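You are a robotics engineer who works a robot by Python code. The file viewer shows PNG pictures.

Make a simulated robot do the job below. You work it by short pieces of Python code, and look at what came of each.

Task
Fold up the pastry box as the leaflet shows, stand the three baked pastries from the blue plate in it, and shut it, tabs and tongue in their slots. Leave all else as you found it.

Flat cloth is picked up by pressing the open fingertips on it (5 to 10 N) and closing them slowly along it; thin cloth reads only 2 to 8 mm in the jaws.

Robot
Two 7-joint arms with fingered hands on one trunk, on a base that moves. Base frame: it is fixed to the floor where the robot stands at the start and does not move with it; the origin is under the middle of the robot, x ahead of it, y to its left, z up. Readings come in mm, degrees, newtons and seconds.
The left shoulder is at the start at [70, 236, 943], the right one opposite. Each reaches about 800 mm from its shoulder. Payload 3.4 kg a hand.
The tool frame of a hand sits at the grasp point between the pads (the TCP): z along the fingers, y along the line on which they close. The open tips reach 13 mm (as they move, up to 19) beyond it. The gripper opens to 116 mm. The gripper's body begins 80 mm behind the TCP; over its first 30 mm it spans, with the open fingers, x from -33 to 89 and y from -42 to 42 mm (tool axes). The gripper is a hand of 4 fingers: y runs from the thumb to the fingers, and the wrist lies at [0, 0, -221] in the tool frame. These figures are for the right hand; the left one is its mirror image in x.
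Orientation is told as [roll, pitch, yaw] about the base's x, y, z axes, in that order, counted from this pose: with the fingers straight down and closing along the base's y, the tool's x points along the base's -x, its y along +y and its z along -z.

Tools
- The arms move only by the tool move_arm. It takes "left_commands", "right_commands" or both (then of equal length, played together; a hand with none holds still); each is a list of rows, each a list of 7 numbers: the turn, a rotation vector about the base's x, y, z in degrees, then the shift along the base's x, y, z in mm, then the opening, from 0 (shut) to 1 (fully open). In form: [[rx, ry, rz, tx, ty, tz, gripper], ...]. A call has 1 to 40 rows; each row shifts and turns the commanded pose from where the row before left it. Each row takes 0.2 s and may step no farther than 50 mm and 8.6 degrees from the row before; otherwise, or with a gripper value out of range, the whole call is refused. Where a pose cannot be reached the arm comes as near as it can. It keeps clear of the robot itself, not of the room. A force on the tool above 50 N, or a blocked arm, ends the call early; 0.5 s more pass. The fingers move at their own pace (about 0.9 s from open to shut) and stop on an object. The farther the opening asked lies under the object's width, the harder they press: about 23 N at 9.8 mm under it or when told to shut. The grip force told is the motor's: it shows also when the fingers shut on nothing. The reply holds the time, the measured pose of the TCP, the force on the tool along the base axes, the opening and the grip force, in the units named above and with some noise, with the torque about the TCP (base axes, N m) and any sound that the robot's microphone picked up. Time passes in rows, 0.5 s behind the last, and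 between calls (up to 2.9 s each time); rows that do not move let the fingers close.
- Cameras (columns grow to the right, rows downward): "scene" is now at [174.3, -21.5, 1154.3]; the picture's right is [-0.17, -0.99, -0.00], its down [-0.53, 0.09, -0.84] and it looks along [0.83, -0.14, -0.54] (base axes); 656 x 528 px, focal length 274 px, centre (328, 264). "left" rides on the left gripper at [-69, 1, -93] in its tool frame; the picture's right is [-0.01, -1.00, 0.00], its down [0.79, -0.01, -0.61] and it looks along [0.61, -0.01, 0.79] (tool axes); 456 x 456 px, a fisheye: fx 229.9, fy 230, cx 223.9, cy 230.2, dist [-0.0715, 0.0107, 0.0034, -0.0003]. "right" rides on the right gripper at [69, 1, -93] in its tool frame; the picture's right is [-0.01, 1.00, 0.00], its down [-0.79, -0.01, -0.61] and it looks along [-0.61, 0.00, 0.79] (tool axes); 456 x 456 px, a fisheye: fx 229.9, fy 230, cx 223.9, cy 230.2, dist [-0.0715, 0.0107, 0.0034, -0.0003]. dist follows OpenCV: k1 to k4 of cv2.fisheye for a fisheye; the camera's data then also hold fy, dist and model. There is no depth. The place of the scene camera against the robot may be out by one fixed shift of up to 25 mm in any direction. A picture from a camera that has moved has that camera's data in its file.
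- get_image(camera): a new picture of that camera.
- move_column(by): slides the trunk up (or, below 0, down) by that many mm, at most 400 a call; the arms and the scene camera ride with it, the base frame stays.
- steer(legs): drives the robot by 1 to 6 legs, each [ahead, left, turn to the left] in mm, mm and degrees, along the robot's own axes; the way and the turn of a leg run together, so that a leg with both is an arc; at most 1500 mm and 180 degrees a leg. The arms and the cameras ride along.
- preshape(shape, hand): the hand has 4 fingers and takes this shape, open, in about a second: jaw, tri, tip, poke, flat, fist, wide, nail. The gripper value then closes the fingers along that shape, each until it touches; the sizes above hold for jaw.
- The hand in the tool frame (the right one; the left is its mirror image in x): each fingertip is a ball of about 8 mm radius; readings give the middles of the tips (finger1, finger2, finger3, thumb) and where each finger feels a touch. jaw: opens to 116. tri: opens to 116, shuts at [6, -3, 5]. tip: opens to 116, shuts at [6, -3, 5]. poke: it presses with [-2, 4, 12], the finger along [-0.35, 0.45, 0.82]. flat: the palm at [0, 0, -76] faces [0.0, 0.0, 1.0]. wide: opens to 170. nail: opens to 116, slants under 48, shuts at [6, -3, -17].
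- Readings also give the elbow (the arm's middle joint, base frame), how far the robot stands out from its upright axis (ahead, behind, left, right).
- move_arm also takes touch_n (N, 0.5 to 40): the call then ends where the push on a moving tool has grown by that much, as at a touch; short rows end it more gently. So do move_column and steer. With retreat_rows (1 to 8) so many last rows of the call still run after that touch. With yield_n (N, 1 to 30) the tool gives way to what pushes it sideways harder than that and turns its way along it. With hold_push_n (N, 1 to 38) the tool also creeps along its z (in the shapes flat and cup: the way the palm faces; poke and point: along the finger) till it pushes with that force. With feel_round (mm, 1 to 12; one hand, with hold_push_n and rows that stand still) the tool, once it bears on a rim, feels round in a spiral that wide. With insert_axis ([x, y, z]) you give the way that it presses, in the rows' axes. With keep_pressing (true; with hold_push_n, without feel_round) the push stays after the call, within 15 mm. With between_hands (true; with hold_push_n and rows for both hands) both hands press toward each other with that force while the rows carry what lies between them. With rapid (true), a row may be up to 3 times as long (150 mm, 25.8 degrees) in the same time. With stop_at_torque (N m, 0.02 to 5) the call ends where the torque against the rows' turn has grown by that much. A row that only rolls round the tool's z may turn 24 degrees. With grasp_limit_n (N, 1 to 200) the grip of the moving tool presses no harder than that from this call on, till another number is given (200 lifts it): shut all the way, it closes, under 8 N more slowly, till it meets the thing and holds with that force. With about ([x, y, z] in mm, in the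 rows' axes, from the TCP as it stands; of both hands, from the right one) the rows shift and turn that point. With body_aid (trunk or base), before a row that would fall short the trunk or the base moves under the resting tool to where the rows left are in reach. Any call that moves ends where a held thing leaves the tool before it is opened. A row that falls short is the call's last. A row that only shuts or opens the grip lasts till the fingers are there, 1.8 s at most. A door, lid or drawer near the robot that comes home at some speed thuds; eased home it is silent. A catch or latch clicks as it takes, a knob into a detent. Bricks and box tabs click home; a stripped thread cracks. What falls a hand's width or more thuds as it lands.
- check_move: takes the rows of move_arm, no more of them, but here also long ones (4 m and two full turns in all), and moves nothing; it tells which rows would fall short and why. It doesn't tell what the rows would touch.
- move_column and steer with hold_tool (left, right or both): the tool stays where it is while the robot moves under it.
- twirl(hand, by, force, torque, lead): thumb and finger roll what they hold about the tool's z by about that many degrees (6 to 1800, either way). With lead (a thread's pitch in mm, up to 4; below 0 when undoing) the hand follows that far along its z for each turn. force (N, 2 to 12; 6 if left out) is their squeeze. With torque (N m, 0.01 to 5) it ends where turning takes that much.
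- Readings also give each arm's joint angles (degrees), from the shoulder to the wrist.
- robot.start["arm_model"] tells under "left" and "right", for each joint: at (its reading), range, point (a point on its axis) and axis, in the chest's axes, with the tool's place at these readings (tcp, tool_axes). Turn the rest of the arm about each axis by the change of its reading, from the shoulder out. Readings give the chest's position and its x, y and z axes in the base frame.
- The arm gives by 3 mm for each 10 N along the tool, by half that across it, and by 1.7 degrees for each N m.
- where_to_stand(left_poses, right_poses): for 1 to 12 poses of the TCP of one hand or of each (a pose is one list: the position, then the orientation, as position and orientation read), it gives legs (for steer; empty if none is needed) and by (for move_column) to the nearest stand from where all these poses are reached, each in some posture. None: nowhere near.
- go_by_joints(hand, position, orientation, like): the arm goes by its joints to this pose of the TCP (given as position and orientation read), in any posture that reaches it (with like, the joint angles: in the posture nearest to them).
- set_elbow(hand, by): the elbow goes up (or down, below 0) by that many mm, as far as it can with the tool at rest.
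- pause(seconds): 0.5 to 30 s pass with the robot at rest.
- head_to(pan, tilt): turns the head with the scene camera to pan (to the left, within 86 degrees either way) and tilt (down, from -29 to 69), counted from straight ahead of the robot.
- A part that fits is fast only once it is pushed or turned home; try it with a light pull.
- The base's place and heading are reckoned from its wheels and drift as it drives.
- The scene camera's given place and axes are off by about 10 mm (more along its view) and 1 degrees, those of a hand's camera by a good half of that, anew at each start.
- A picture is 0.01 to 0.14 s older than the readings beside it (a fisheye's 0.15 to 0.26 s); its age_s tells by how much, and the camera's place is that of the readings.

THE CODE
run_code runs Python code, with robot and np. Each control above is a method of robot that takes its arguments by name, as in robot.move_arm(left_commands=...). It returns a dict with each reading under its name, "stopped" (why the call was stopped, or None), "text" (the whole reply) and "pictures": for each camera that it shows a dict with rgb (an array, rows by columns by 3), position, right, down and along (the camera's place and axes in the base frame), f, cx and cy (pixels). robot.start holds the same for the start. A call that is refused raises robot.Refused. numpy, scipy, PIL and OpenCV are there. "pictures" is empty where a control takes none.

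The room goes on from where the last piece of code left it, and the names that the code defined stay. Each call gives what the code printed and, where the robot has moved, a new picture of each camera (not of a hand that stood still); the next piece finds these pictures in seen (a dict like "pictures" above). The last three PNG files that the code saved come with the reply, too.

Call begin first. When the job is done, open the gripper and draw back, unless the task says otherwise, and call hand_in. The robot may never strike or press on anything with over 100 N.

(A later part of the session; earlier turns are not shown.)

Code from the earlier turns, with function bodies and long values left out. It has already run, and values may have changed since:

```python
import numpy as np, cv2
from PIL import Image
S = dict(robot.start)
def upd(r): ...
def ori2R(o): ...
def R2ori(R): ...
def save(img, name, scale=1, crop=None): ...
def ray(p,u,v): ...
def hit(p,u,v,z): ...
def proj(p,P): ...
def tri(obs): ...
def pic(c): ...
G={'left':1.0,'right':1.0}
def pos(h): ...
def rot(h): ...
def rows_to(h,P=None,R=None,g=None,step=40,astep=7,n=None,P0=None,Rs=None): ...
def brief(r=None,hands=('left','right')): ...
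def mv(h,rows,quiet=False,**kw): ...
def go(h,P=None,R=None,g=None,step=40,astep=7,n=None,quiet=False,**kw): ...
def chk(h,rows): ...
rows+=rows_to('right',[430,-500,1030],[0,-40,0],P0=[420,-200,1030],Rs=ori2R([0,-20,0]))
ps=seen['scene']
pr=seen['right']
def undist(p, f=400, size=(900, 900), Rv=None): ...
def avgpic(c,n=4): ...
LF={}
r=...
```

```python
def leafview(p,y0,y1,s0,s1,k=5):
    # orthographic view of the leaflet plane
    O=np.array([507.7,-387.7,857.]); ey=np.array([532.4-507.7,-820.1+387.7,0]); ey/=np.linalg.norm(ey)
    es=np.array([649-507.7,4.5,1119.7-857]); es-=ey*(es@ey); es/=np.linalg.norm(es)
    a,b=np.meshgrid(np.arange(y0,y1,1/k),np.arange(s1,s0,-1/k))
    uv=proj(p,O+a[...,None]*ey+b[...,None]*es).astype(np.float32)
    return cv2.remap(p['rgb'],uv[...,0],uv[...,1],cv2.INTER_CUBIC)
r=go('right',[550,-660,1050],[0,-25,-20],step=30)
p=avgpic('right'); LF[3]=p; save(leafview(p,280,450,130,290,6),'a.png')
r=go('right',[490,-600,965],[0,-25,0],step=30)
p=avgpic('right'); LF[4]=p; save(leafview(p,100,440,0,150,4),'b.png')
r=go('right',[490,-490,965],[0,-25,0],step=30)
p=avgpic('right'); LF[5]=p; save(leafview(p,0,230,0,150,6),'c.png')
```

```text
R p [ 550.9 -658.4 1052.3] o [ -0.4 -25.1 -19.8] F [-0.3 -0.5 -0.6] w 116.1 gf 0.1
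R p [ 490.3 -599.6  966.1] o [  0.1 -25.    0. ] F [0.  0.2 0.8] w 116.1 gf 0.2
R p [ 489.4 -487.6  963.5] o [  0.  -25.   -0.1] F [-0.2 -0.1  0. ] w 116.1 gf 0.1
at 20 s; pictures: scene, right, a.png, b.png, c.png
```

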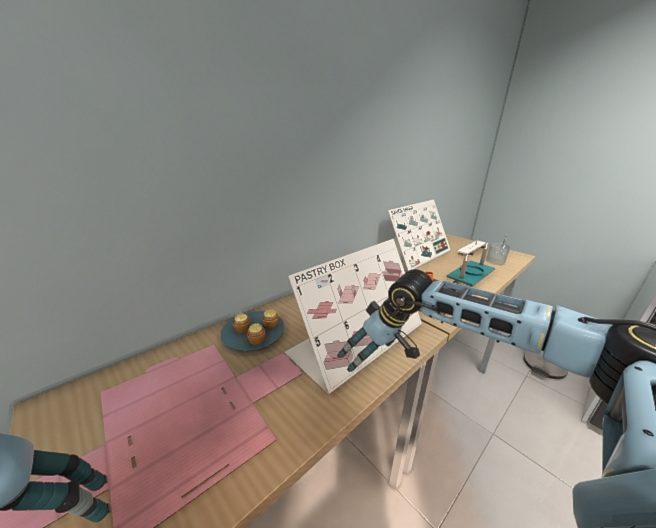

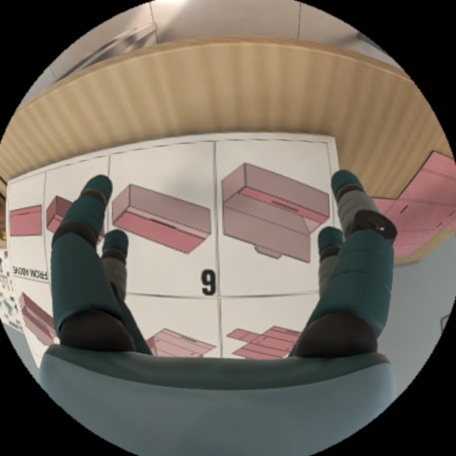

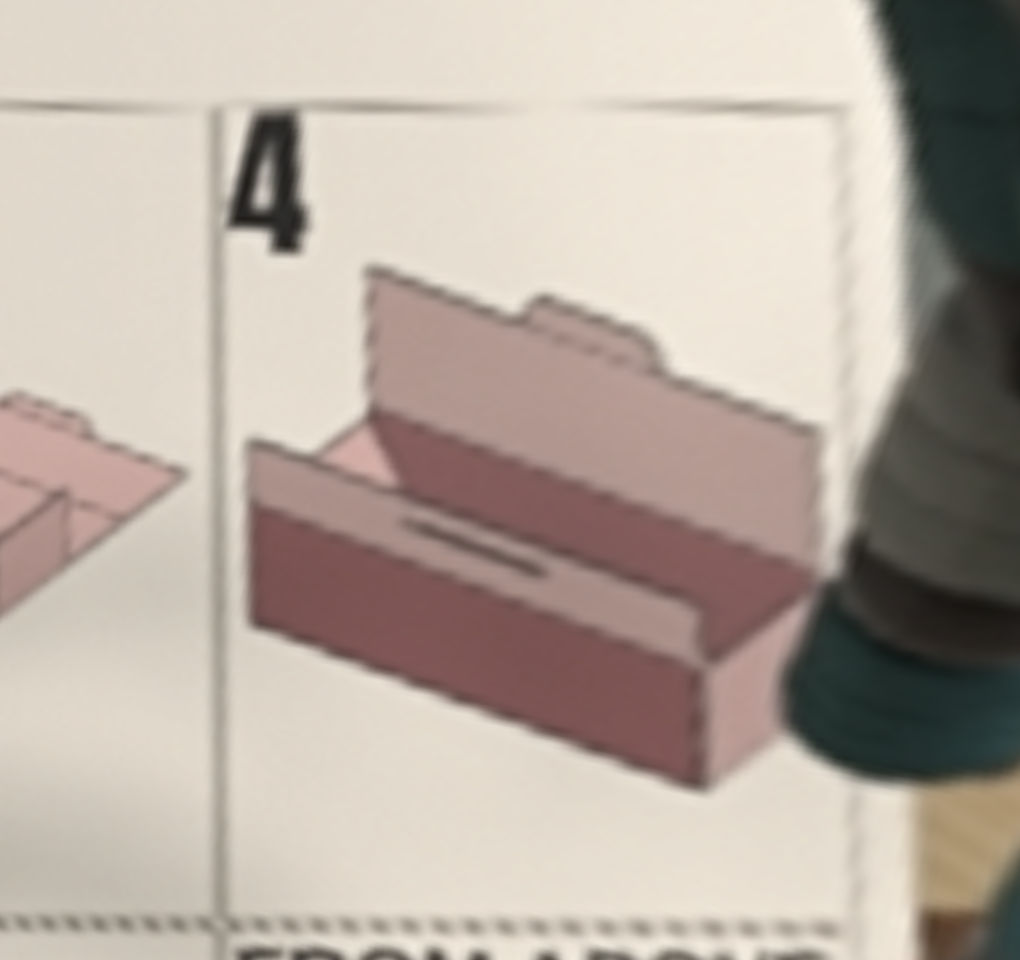

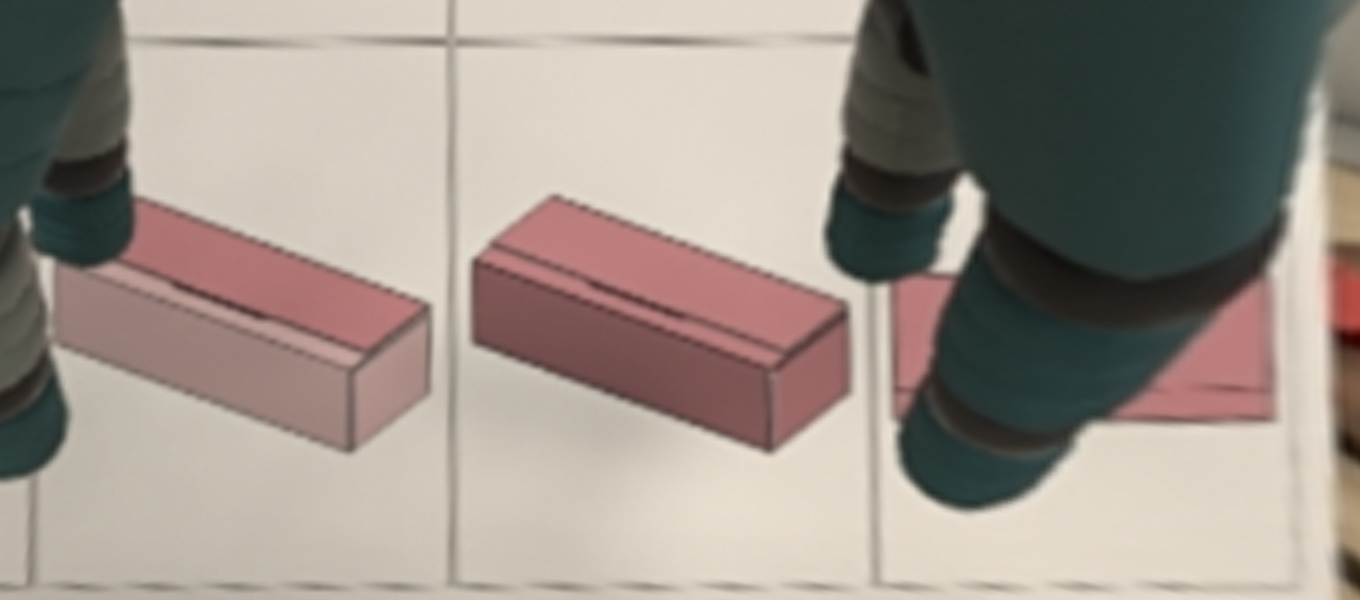

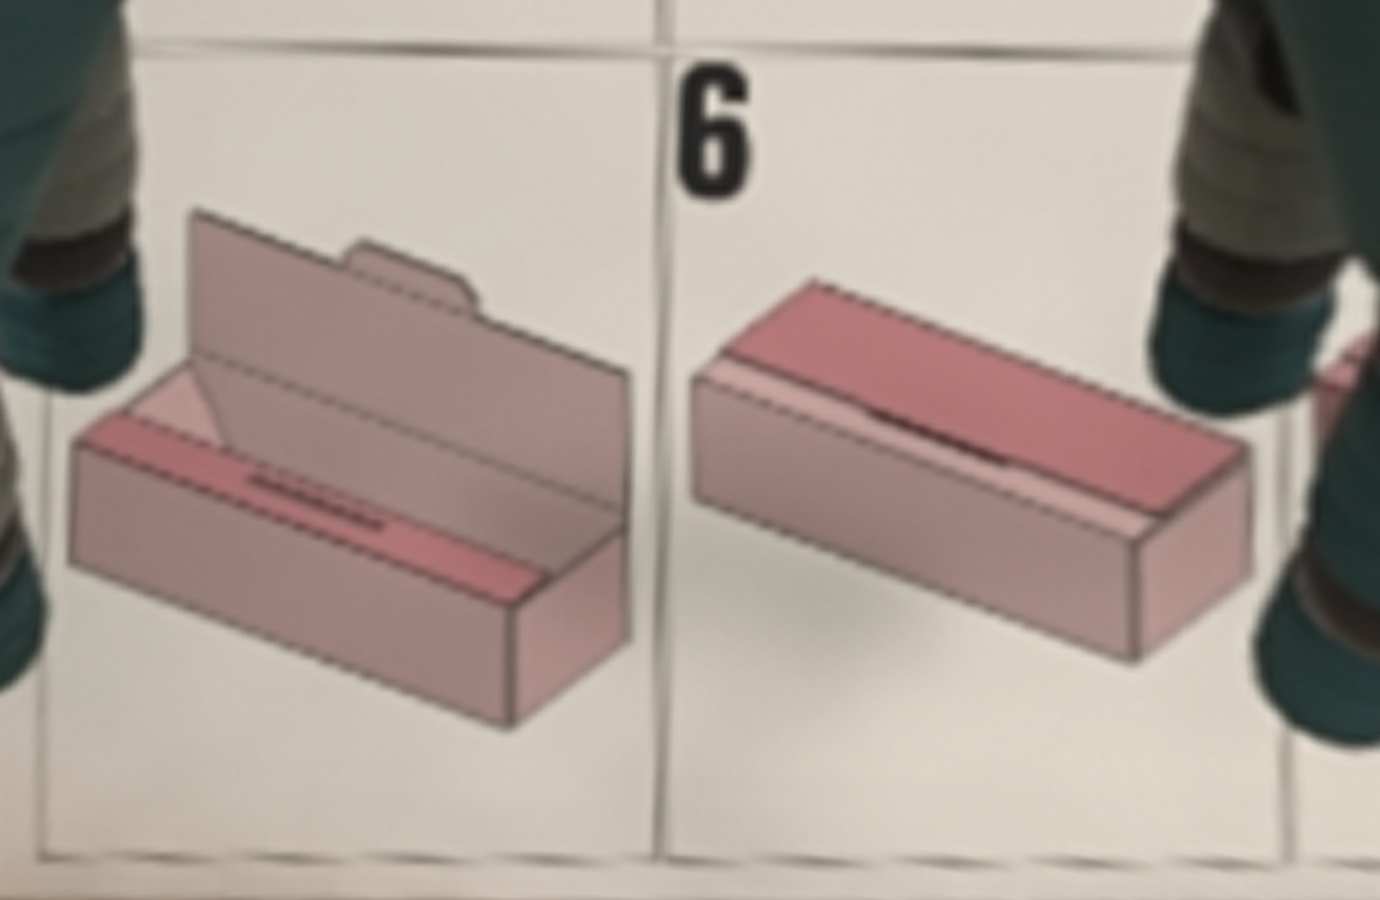

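```python
def topview(p,x0,x1,y0,y1,z,k=2,grid=50):
    # picture with +x up, +y left
    a,b=np.meshgrid(np.arange(y1,y0,-1/k),np.arange(x1,x0,-1/k))
    uv=proj(p,np.stack([b,a,np.full_like(a,z)],-1)).astype(np.float32)
    im=cv2.remap(p['rgb'],uv[...,0],uv[...,1],cv2.INTER_CUBIC)
    if grid:
        for x in np.arange(np.ceil(x0/grid)*grid,x1,grid):
            r_=int(round((x1-x)*k)); cv2.line(im,(0,r_),(8,r_),(0,0,255),1); cv2.putText(im,str(int(x)),(10,r_+4),0,0.4,(0,0,255),1)
            for y in np.arange(np.ceil(y0/grid)*grid,y1,grid):
                cv2.circle(im,(int(round((y1-y)*k)),r_),1,(0,0,255),-1)
        for y in np.arange(np.ceil(y0/grid)*grid,y1,grid):
            c=int(round((y1-y)*k)); cv2.line(im,(c,0),(c,8),(0,0,255),1); cv2.putText(im,str(int(y)),(c-14,20),0,0.4,(0,0,255),1)
    return im
go('right',[420,-400,1030],[0,-15,0])
go('left',[400,250,1080])
r=upd(robot.head_to(pan=-10,tilt=50))
p=avgpic('scene'); SC0=p
save(topview(p,380,1080,-480,250,853,2),'a.png')
```

```text
R p [ 419.3 -403.9 1032.3] o [ -0.1 -15.    0.2] F [0.4 0.2 0.8] w 116.1 gf 0.0
L p [ 398.3  252.1 1084.1] o [0.2 0.1 0.1] F [-0.5 -0.1 -0.4] w 115.8 gf 0.1
at 25 s; pictures: scene, right, left, a.png
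```

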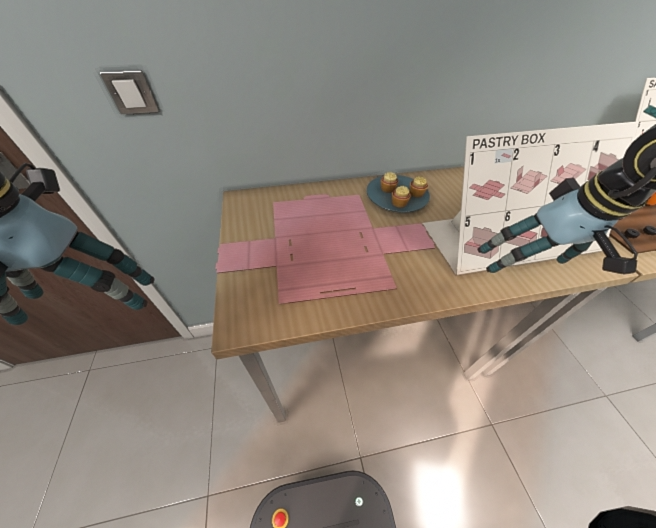

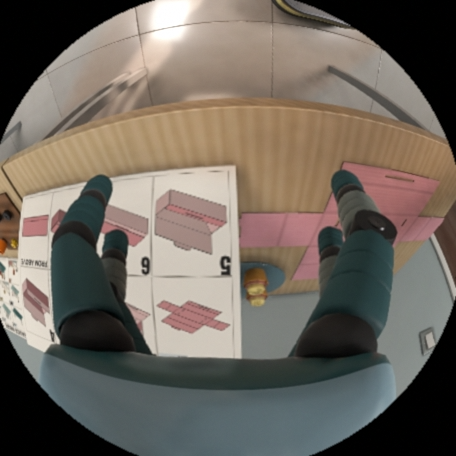

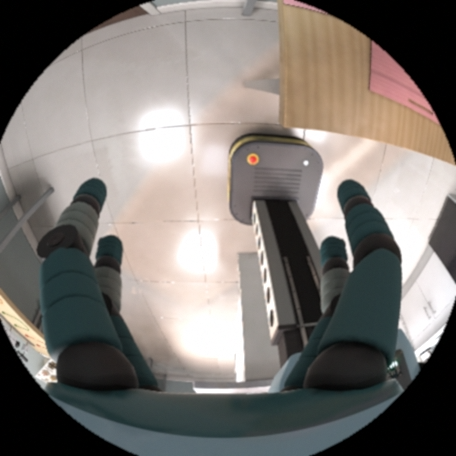

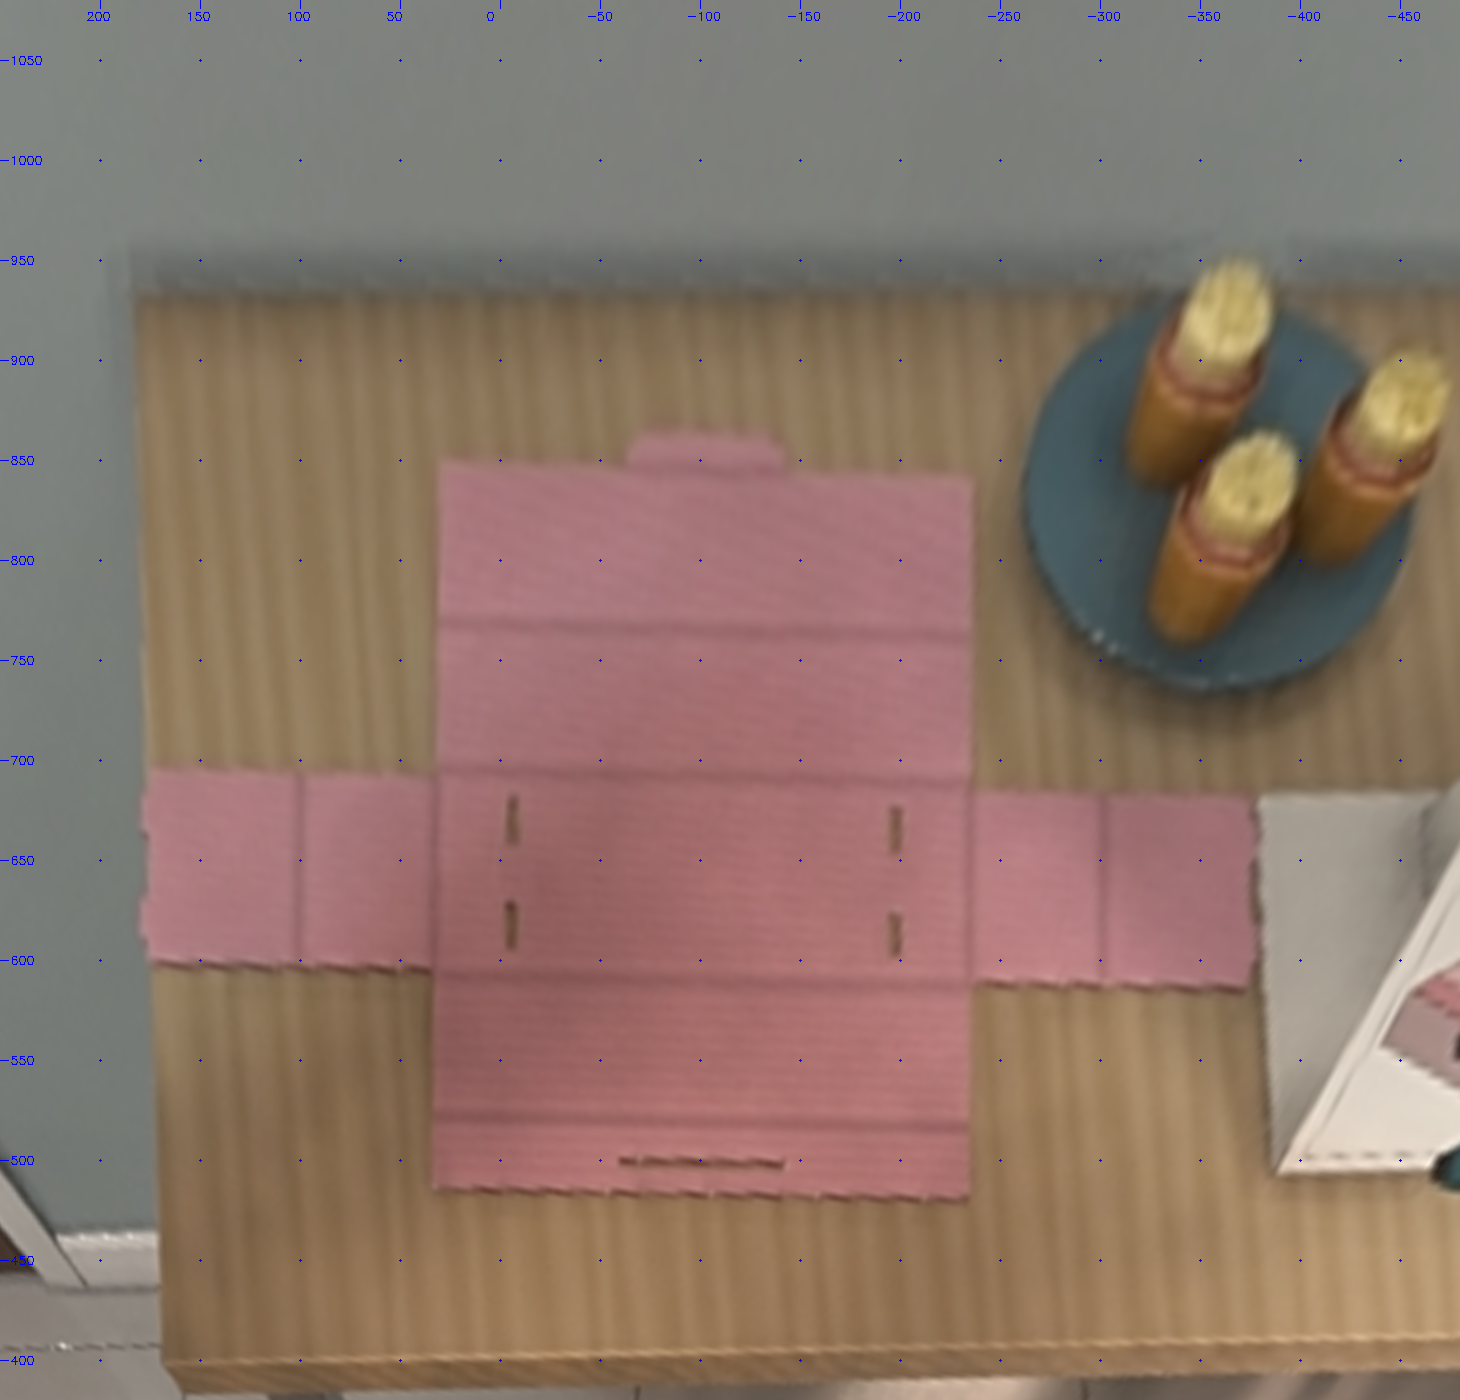

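```python
pl=seen['left']; 
print('leg foot',hit(SC0,281,420,0), hit(SC0,468,378,0))
print('estop',tri([(SC0,280,518),(pl,252,159)]))
print('base front',tri([(SC0,359,501),(pl,305,162)]))
for uv in [(352,471),(290,483),(251,520),(394,520)]: print(hit(SC0,*uv,290))
print(S['stands out'])
```

```text
leg foot [431.6 144.    0. ] [ 456.  -758.2    0. ]
estop (array([124.4, 132.7, 211.7]), [array([ 2. , -2.5]), array([-1.4,  1. ])])
base front (array([ 122.9, -120.3,  203.5]), [array([ 1.7, -3.3]), array([-1.7,  1.2])])
[ 192.  -101.6  290. ]
[196.1  93.3 290. ]
[132.  211.1 290. ]
[  61.  -195.2  290. ]
[495.0, 263.0, 541.0, 574.0]
at 25 s; pictures: none, as the robot has not moved
```

```python
go('right',[420,-120,1030],[0,0,0])
r=upd(robot.steer(legs=[[0,-100,0],[150,0,0]])); brief(r); print(S['robot x, y, heading'],S['chest position'])
print(S['left_joint angles'],S['right_joint angles'])
r=upd(robot.head_to(pan=0,tilt=58))
```

```text
R p [ 420.  -118.9 1027.9] o [ 0.1 -0.1  0. ] F [0. 0. 0.] w 116.1 gf 0.1
L p [ 555.7  150.9 1081.9] o [ 0.1  0.2 -0.3] F [0.9 0.7 0.1] w 115.8 gf 0.1
R p [ 574.4 -220.6 1026.1] o [ 0.   0.  -0.3] F [0.  0.2 0. ] w 116.1 gf 0.0
[152.9, -100.6, -0.3] [159.1, -99.4, 1193.4]
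[126.9, 64.7, -110.0, 118.4, -70.2, 95.0, -38.2] [114.8, 40.0, -107.1, 112.1, -72.8, 82.3, 158.1]
at 32 s; pictures: scene, right, left
```

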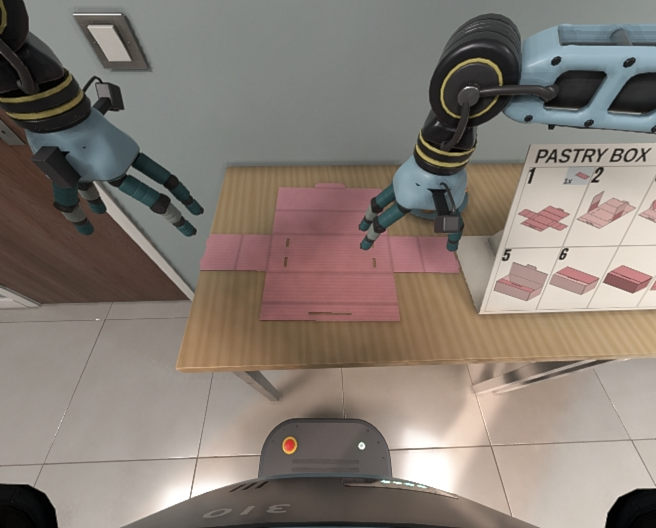

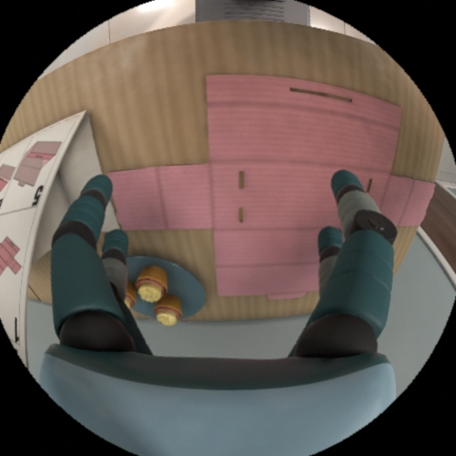

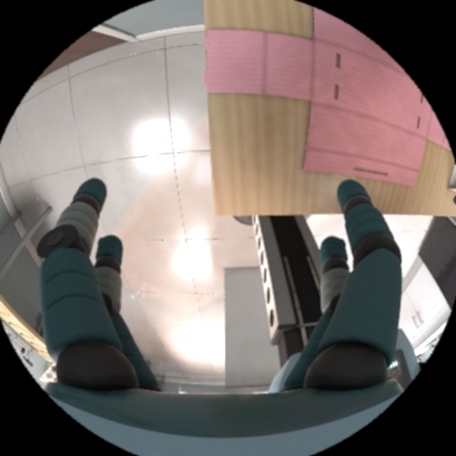

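```python
CAL=[]
def snap(c,n=2):
    p=avgpic(c,n)
    if c!='scene':
        p['tcp']=pos(c); p['Rt']=rot(c)
    p['cam']=c
    return p
def settle(t=0.5):
    return upd(robot.pause(seconds=t))
settle(); CAL+= [snap('scene'),snap('right'),snap('left')]
for P,o in [([600,-200,930],[0,20,0]),([560,-60,930],[0,25,0]),([700,-100,950],[0,10,0]),([600,-180,960],[0,15,45])]:
    go('right',P,o,step=30); settle(); CAL.append(snap('right'))
for i,n in zip([3,4,5],'abc'):
    save(topview(CAL[i],400,900,-400,200,853,2),n+'.png')
```

```text
R p [ 598.9 -200.   930.9] o [ 0.3 20.  -0.2] F [-1.3  0.1  0.1] w 116.1 gf 0.1
R p [558.6 -59.9 928.3] o [-0.5 25.   0. ] F [ 0.1 -0.1  0.1] w 116.1 gf 0.1
R p [700.9 -99.6 951.5] o [-0.2 10.3  0.2] F [0.1 0.7 0.6] w 116.1 gf 0.1
R p [ 599.8 -181.3  959.4] o [ 0.2 14.9 44.8] F [-0.4  0.7  0.2] w 116.1 gf 0.1
at 42 s; pictures: scene, right, a.png, b.png, c.png
```

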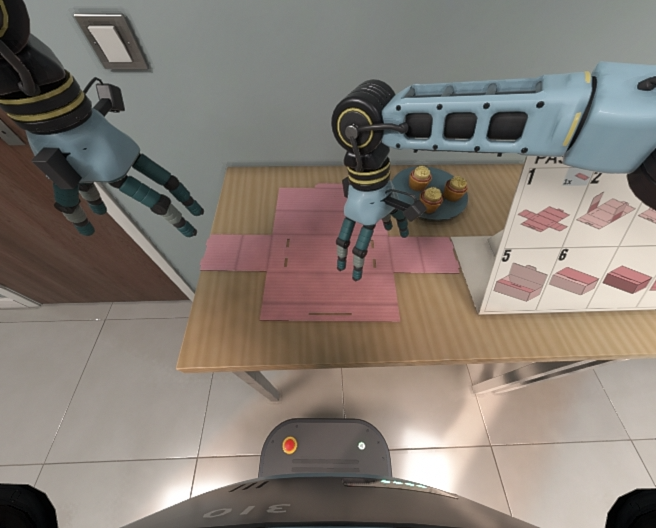

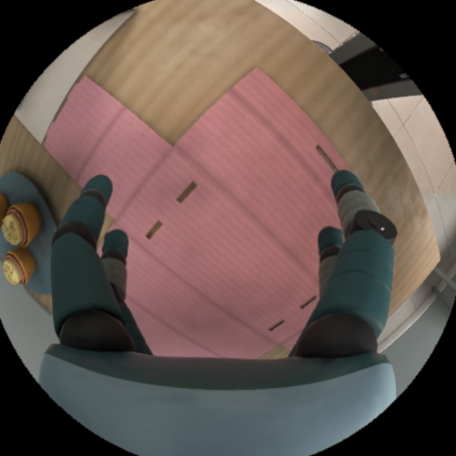

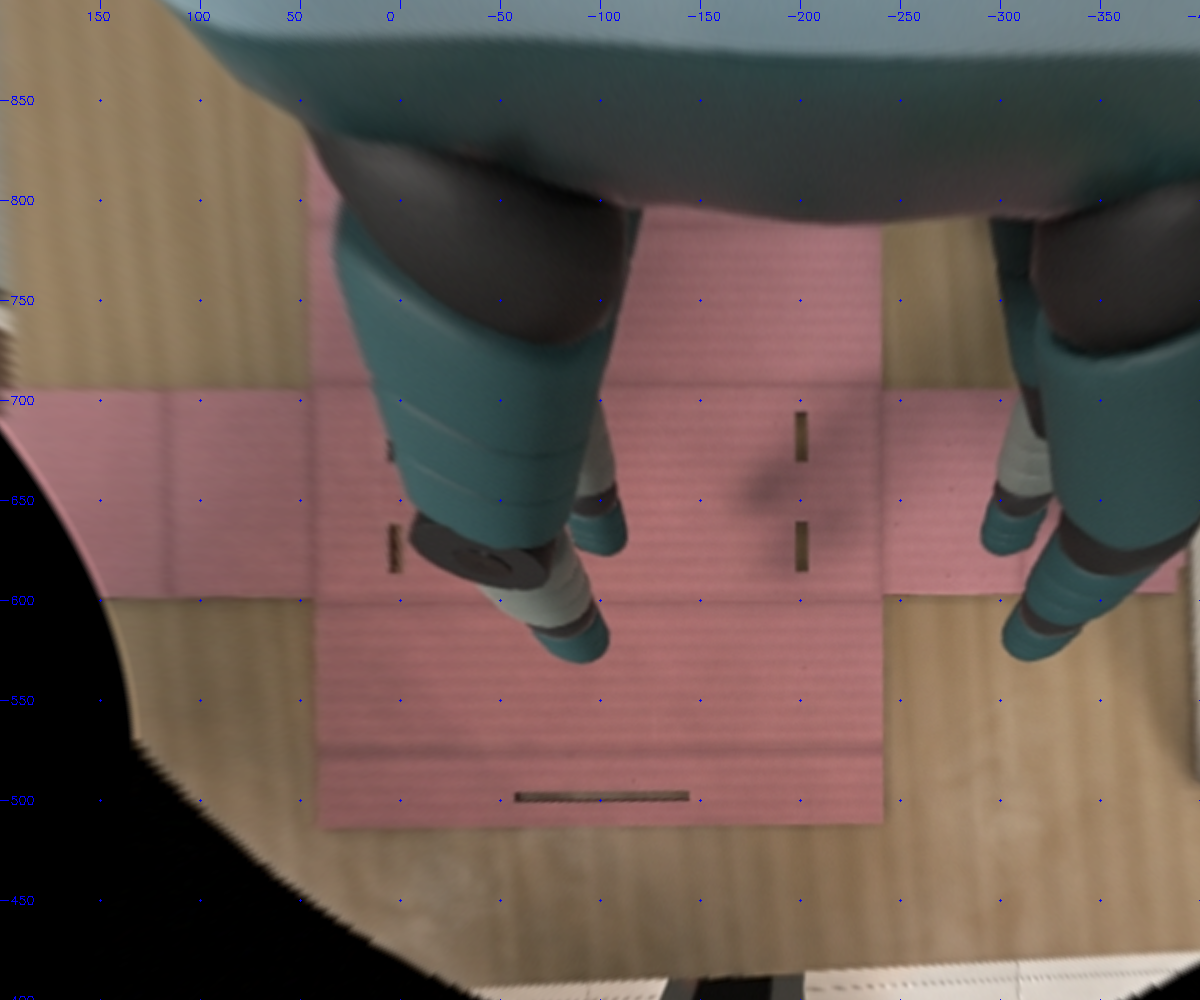

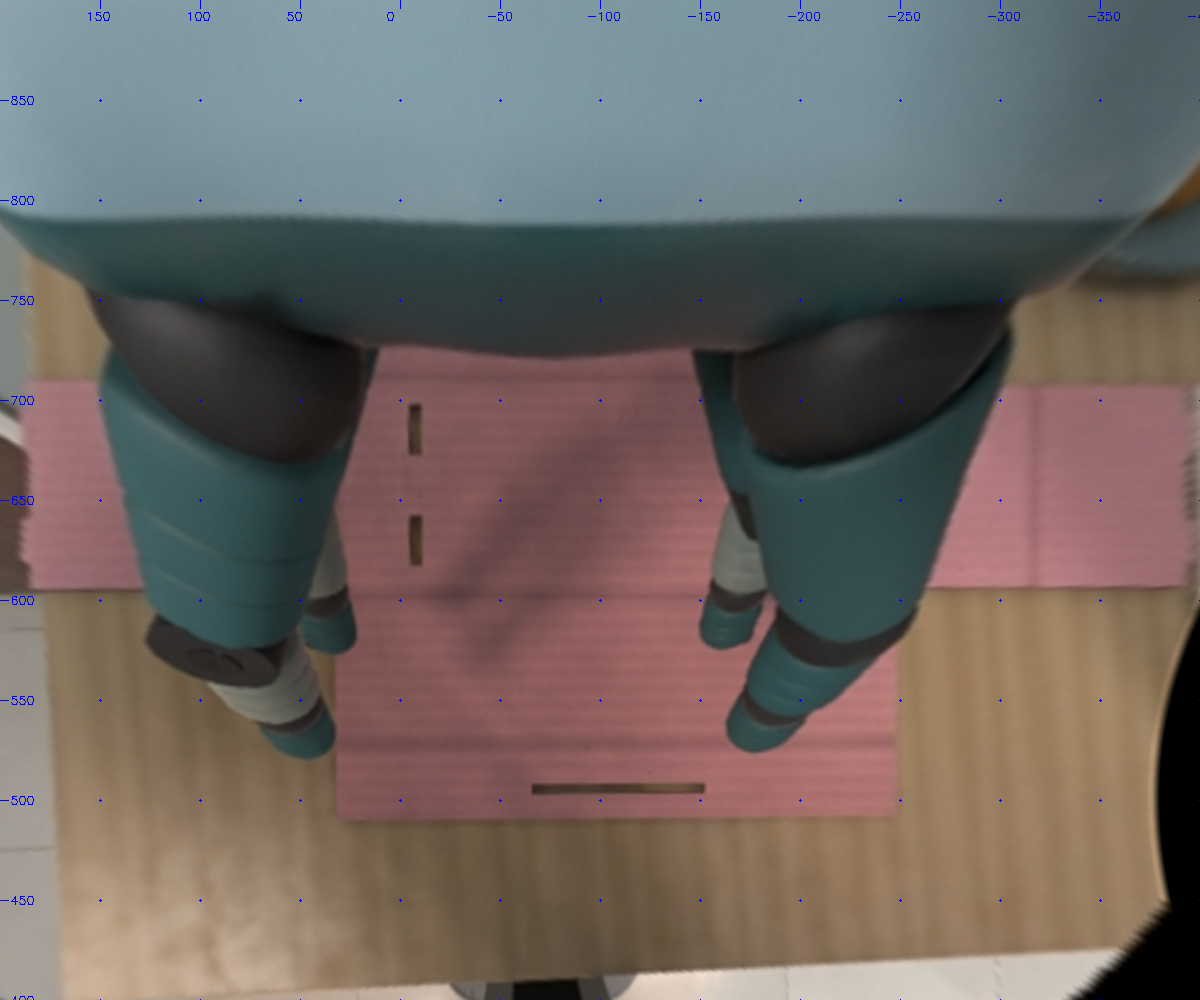

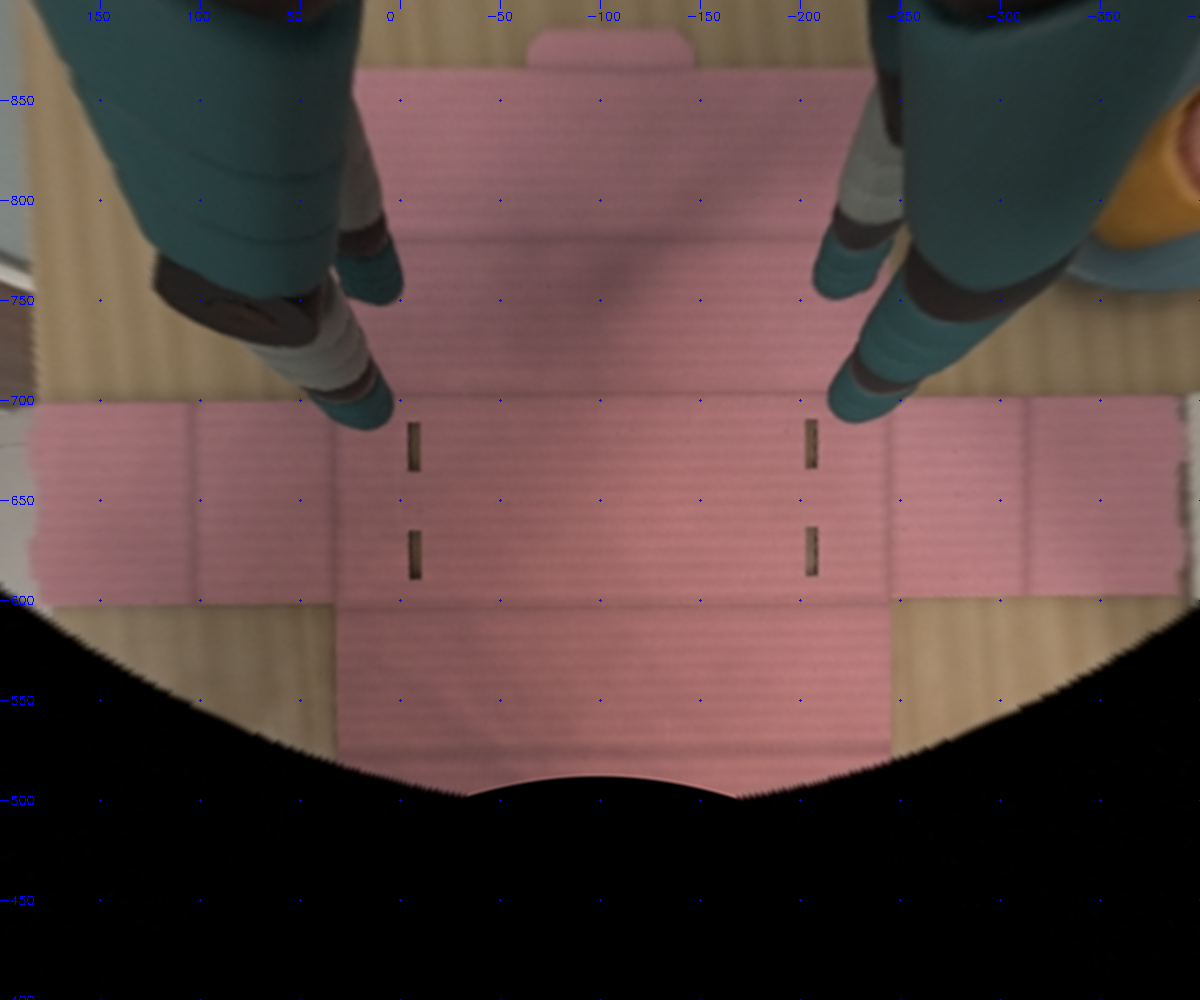

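```python
def tips(h):
    return np.array(S[h+'_fingertips'])@rot(h).T+pos(h)
def touch(h,d,dist,step=2,n=2,**kw):
    d=np.array(d,float); d/=np.linalg.norm(d)
    k=int(np.ceil(dist/step))
    return mv(h,[[0,0,0,*(d*dist/k),G[h]]]*k,touch_n=n,**kw)
go('right',[460,-200,895],[0,0,0],g=0.3,step=30); settle()
r=touch('right',[0,0,-1],40,step=2,n=2); print(r['text'])
r=settle(); brief(r,['right']); print(tips('right'))
go('right',pos('right')+[0,0,15]); go('right',[560,-160,885]); settle()
r=touch('right',[0,0,-1],24,step=1.5,n=2); r=settle(); brief(r,['right']); print(tips('right'))
go('right',pos('right')+[0,0,25]);
```

```text
R p [ 460.6 -203.3  893.5] o [-0.3 -0.3  0.3] F [0.8 0.8 0.4] w 33.8 gf 0.0
R p [ 458.1 -199.4  873.8] o [ 0.  -0.2  0.2] F [0.8 0.6 1.4] w 34.6 gf 0.0
  STOPPED: stopped in row 13 (right hand): the force on the tool changed by as much as was asked; the commanded pose now lies on the row's line, as far along as the tool got
  | right_touch: [[20.1, 28.4, 13.9], -, -, -]
  | stopped in row 13 (right hand): the force on the tool changed by as much as was asked; the commanded pose now lies on the row's line, as far along as the tool got
t: 48.2
left_position: [553.4, 150.9, 1083.1]
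left_orientation: [0.0, 0.1, -0.3]
left_ft_force: [-0.7, 0.2, -0.6]
left_ft_torque: [0.03, -0.01, 0.0]
left_grip_width: 115.8
left_gripper_force: 0.1
left_shape: jaw
left_fingertips: [[-18.5, 65.9, 5.6], [18.7, 66.3, 5.2], [18.9, -66.5, 5.5], [-18.9, -66.0, 4.5]]
left_joint angles: [126.9, 64.7, -110.0, 118.4, -70.3, 94.9, -38.2]
left_elbow: [344.5, 369.9, 1267.8]
right_position: [458.1, -199.4, 873.8]
right_orientation: [0.0, -0.2, 0.2]
right_ft_force: [0.8, 0.6, 1.4]
right_ft_torque: [0.05, 0.07, -0.02]
right_grip_width: 34.6
right_gripper_force: 0.0
right_shape: jaw
right_fingertips: [[18.8, 25.3, 5.2], [-19.6, 24.3, 5.3], [-19.0, -25.8, 5.2], [19.3, -26.1, 5.2]]
right_touch: [[20.1, 28.4, 13.9], -, -, -]
right_joint angles: [44.6, 39.9, -69.0, 132.2, -122.9, 103.7, 171.2]
right_elbow: [388.2, -491.6, 1039.7]
right joints allow a turn about the tool's z of: [10.0, -350.0]
trunk travel left (down, up): [-700.0, 240.0]
robot x, y, heading: [152.9, -100.6, -0.3]
stands out: [495.0, 263.0, 543.0, 459.0]
chest position: [156.4, -99.5, 1193.1]
chest axes: [[1.0, -0.0051, -0.0021], [0.0051, 1.0, -0.0006], [0.0021, 0.0006, 1.0]]
head pan, tilt: [-0.1, 57.9]
stopped in row 13 (right hand): the force on the tool changed by as much as was asked; the commanded pose now lies on the row's line, as far along as the tool got
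R p [ 458.1 -199.5  873.8] o [ 0.  -0.2  0.2] F [0.5 0.8 1. ] w 34.9 gf 0.1
  | left_mean force: [-0.09, -0.28, 0.2]
  | right_mean force: [0.09, 0.14, 1.37]
  | right_touch: [[20.2, 28.2, 14.5], -, -, -]
[[ 439.2 -174.3  868.5]
 [ 477.6 -175.1  868.6]
 [ 477.2 -225.2  868.7]
 [ 438.9 -225.7  868.5]]
R p [ 459.8 -199.6  888.6] o [-0.1 -0.3  0.2] F [-0.2  0.3 -0.7] w 34.9 gf 0.0
R p [ 559.2 -160.7  885.6] o [-0.1 -0.2  0.2] F [0.3 1.3 0.2] w 34.9 gf 0.1
R p [ 559.7 -160.8  877.2] o [-0.1 -0.2  0.2] F [0.1 0.  0.8] w 34.7 gf 0.1
  STOPPED: stopped in row 7 (right hand): the force on the tool changed by as much as was asked; the commanded pose now lies on the row's line, as far along as the tool got
  | stopped in row 7 (right hand): the force on the tool changed by as much as was asked; the commanded pose now lies on the row's line, as far along as the tool got
R p [ 560.4 -160.9  877.7] o [-0.1 -0.2  0.2] F [-0.7  0.8  0.6] w 34.7 gf 0.0
  | left_mean force: [-0.2, -0.35, 0.13]
  | right_mean force: [-0.02, -0.4, 0.52]
  | right_touch: [[20.7, 26.7, 14.4], -, -, -]
[[ 541.1 -135.6  872.9]
 [ 579.9 -136.5  872.4]
 [ 580.  -187.   873.1]
 [ 541.2 -187.1  872.5]]
R p [ 559.7 -160.1  901.7] o [-0.1 -0.3  0.2] F [-0.4  0.1 -1. ] w 34.7 gf 0.1
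at 55 s; pictures: scene, right
```

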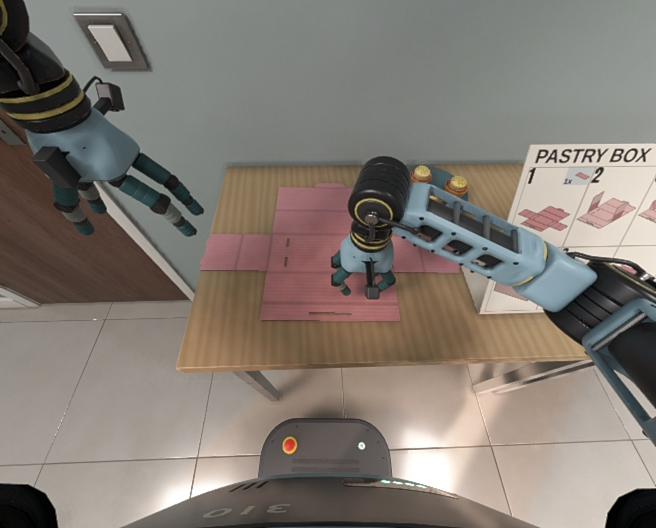

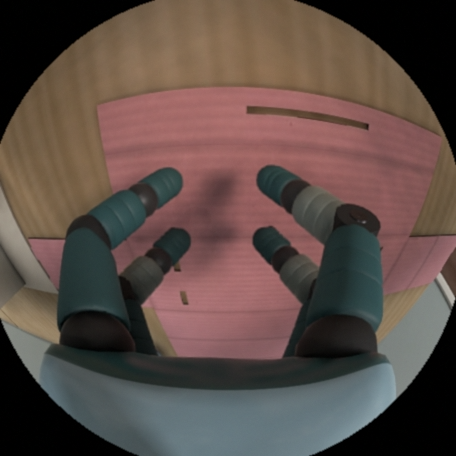

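```python
settle(); CAL.append(snap('right'))
go('right',[540,-270,1000],[0,0,0],g=1); settle(); CAL.append(snap('right'))
for P,o in [([600,60,960],[0,-25,0]),([560,0,930],[0,-25,0]),([680,-20,960],[0,-15,0]),([620,60,940],[0,-15,-45]),([660,120,930],[0,-20,0])]:
    go('left',P,o,step=30); settle(); CAL.append(snap('left'))
ZT=860.0; ZB=863.0
for i,n in zip([9,10,13],'abc'):
    save(topview(CAL[i],400,900,-400,200,ZB,2),n+'.png')
print(len(CAL))
```

```text
R p [ 540.5 -272.8 1001.4] o [0. 0. 0.] F [0.2 0.1 0.6] w 114.9 gf 0.0
L p [597.9  58.  961.3] o [ -0.2 -25.3   0.1] F [ 0.6 -0.8  0.2] w 115.8 gf 0.2
L p [561.8   2.5 931.3] o [  0.3 -24.7   0. ] F [ 0.4  0.  -0.2] w 115.8 gf 0.0
L p [678.7 -20.  959.7] o [ -0.3 -15.    0.1] F [-0.2  0.4  0.3] w 115.8 gf 0.0
L p [622.7  60.8 938.7] o [  0.3 -15.3 -45. ] F [ 0.  -0.6 -0.2] w 115.8 gf 0.2
L p [657.2 120.6 931.2] o [  0.1 -19.9  -0.3] F [-0.5 -0.2  0. ] w 115.8 gf 0.1
14
at 69 s; pictures: scene, right, left, a.png, b.png, c.png
```

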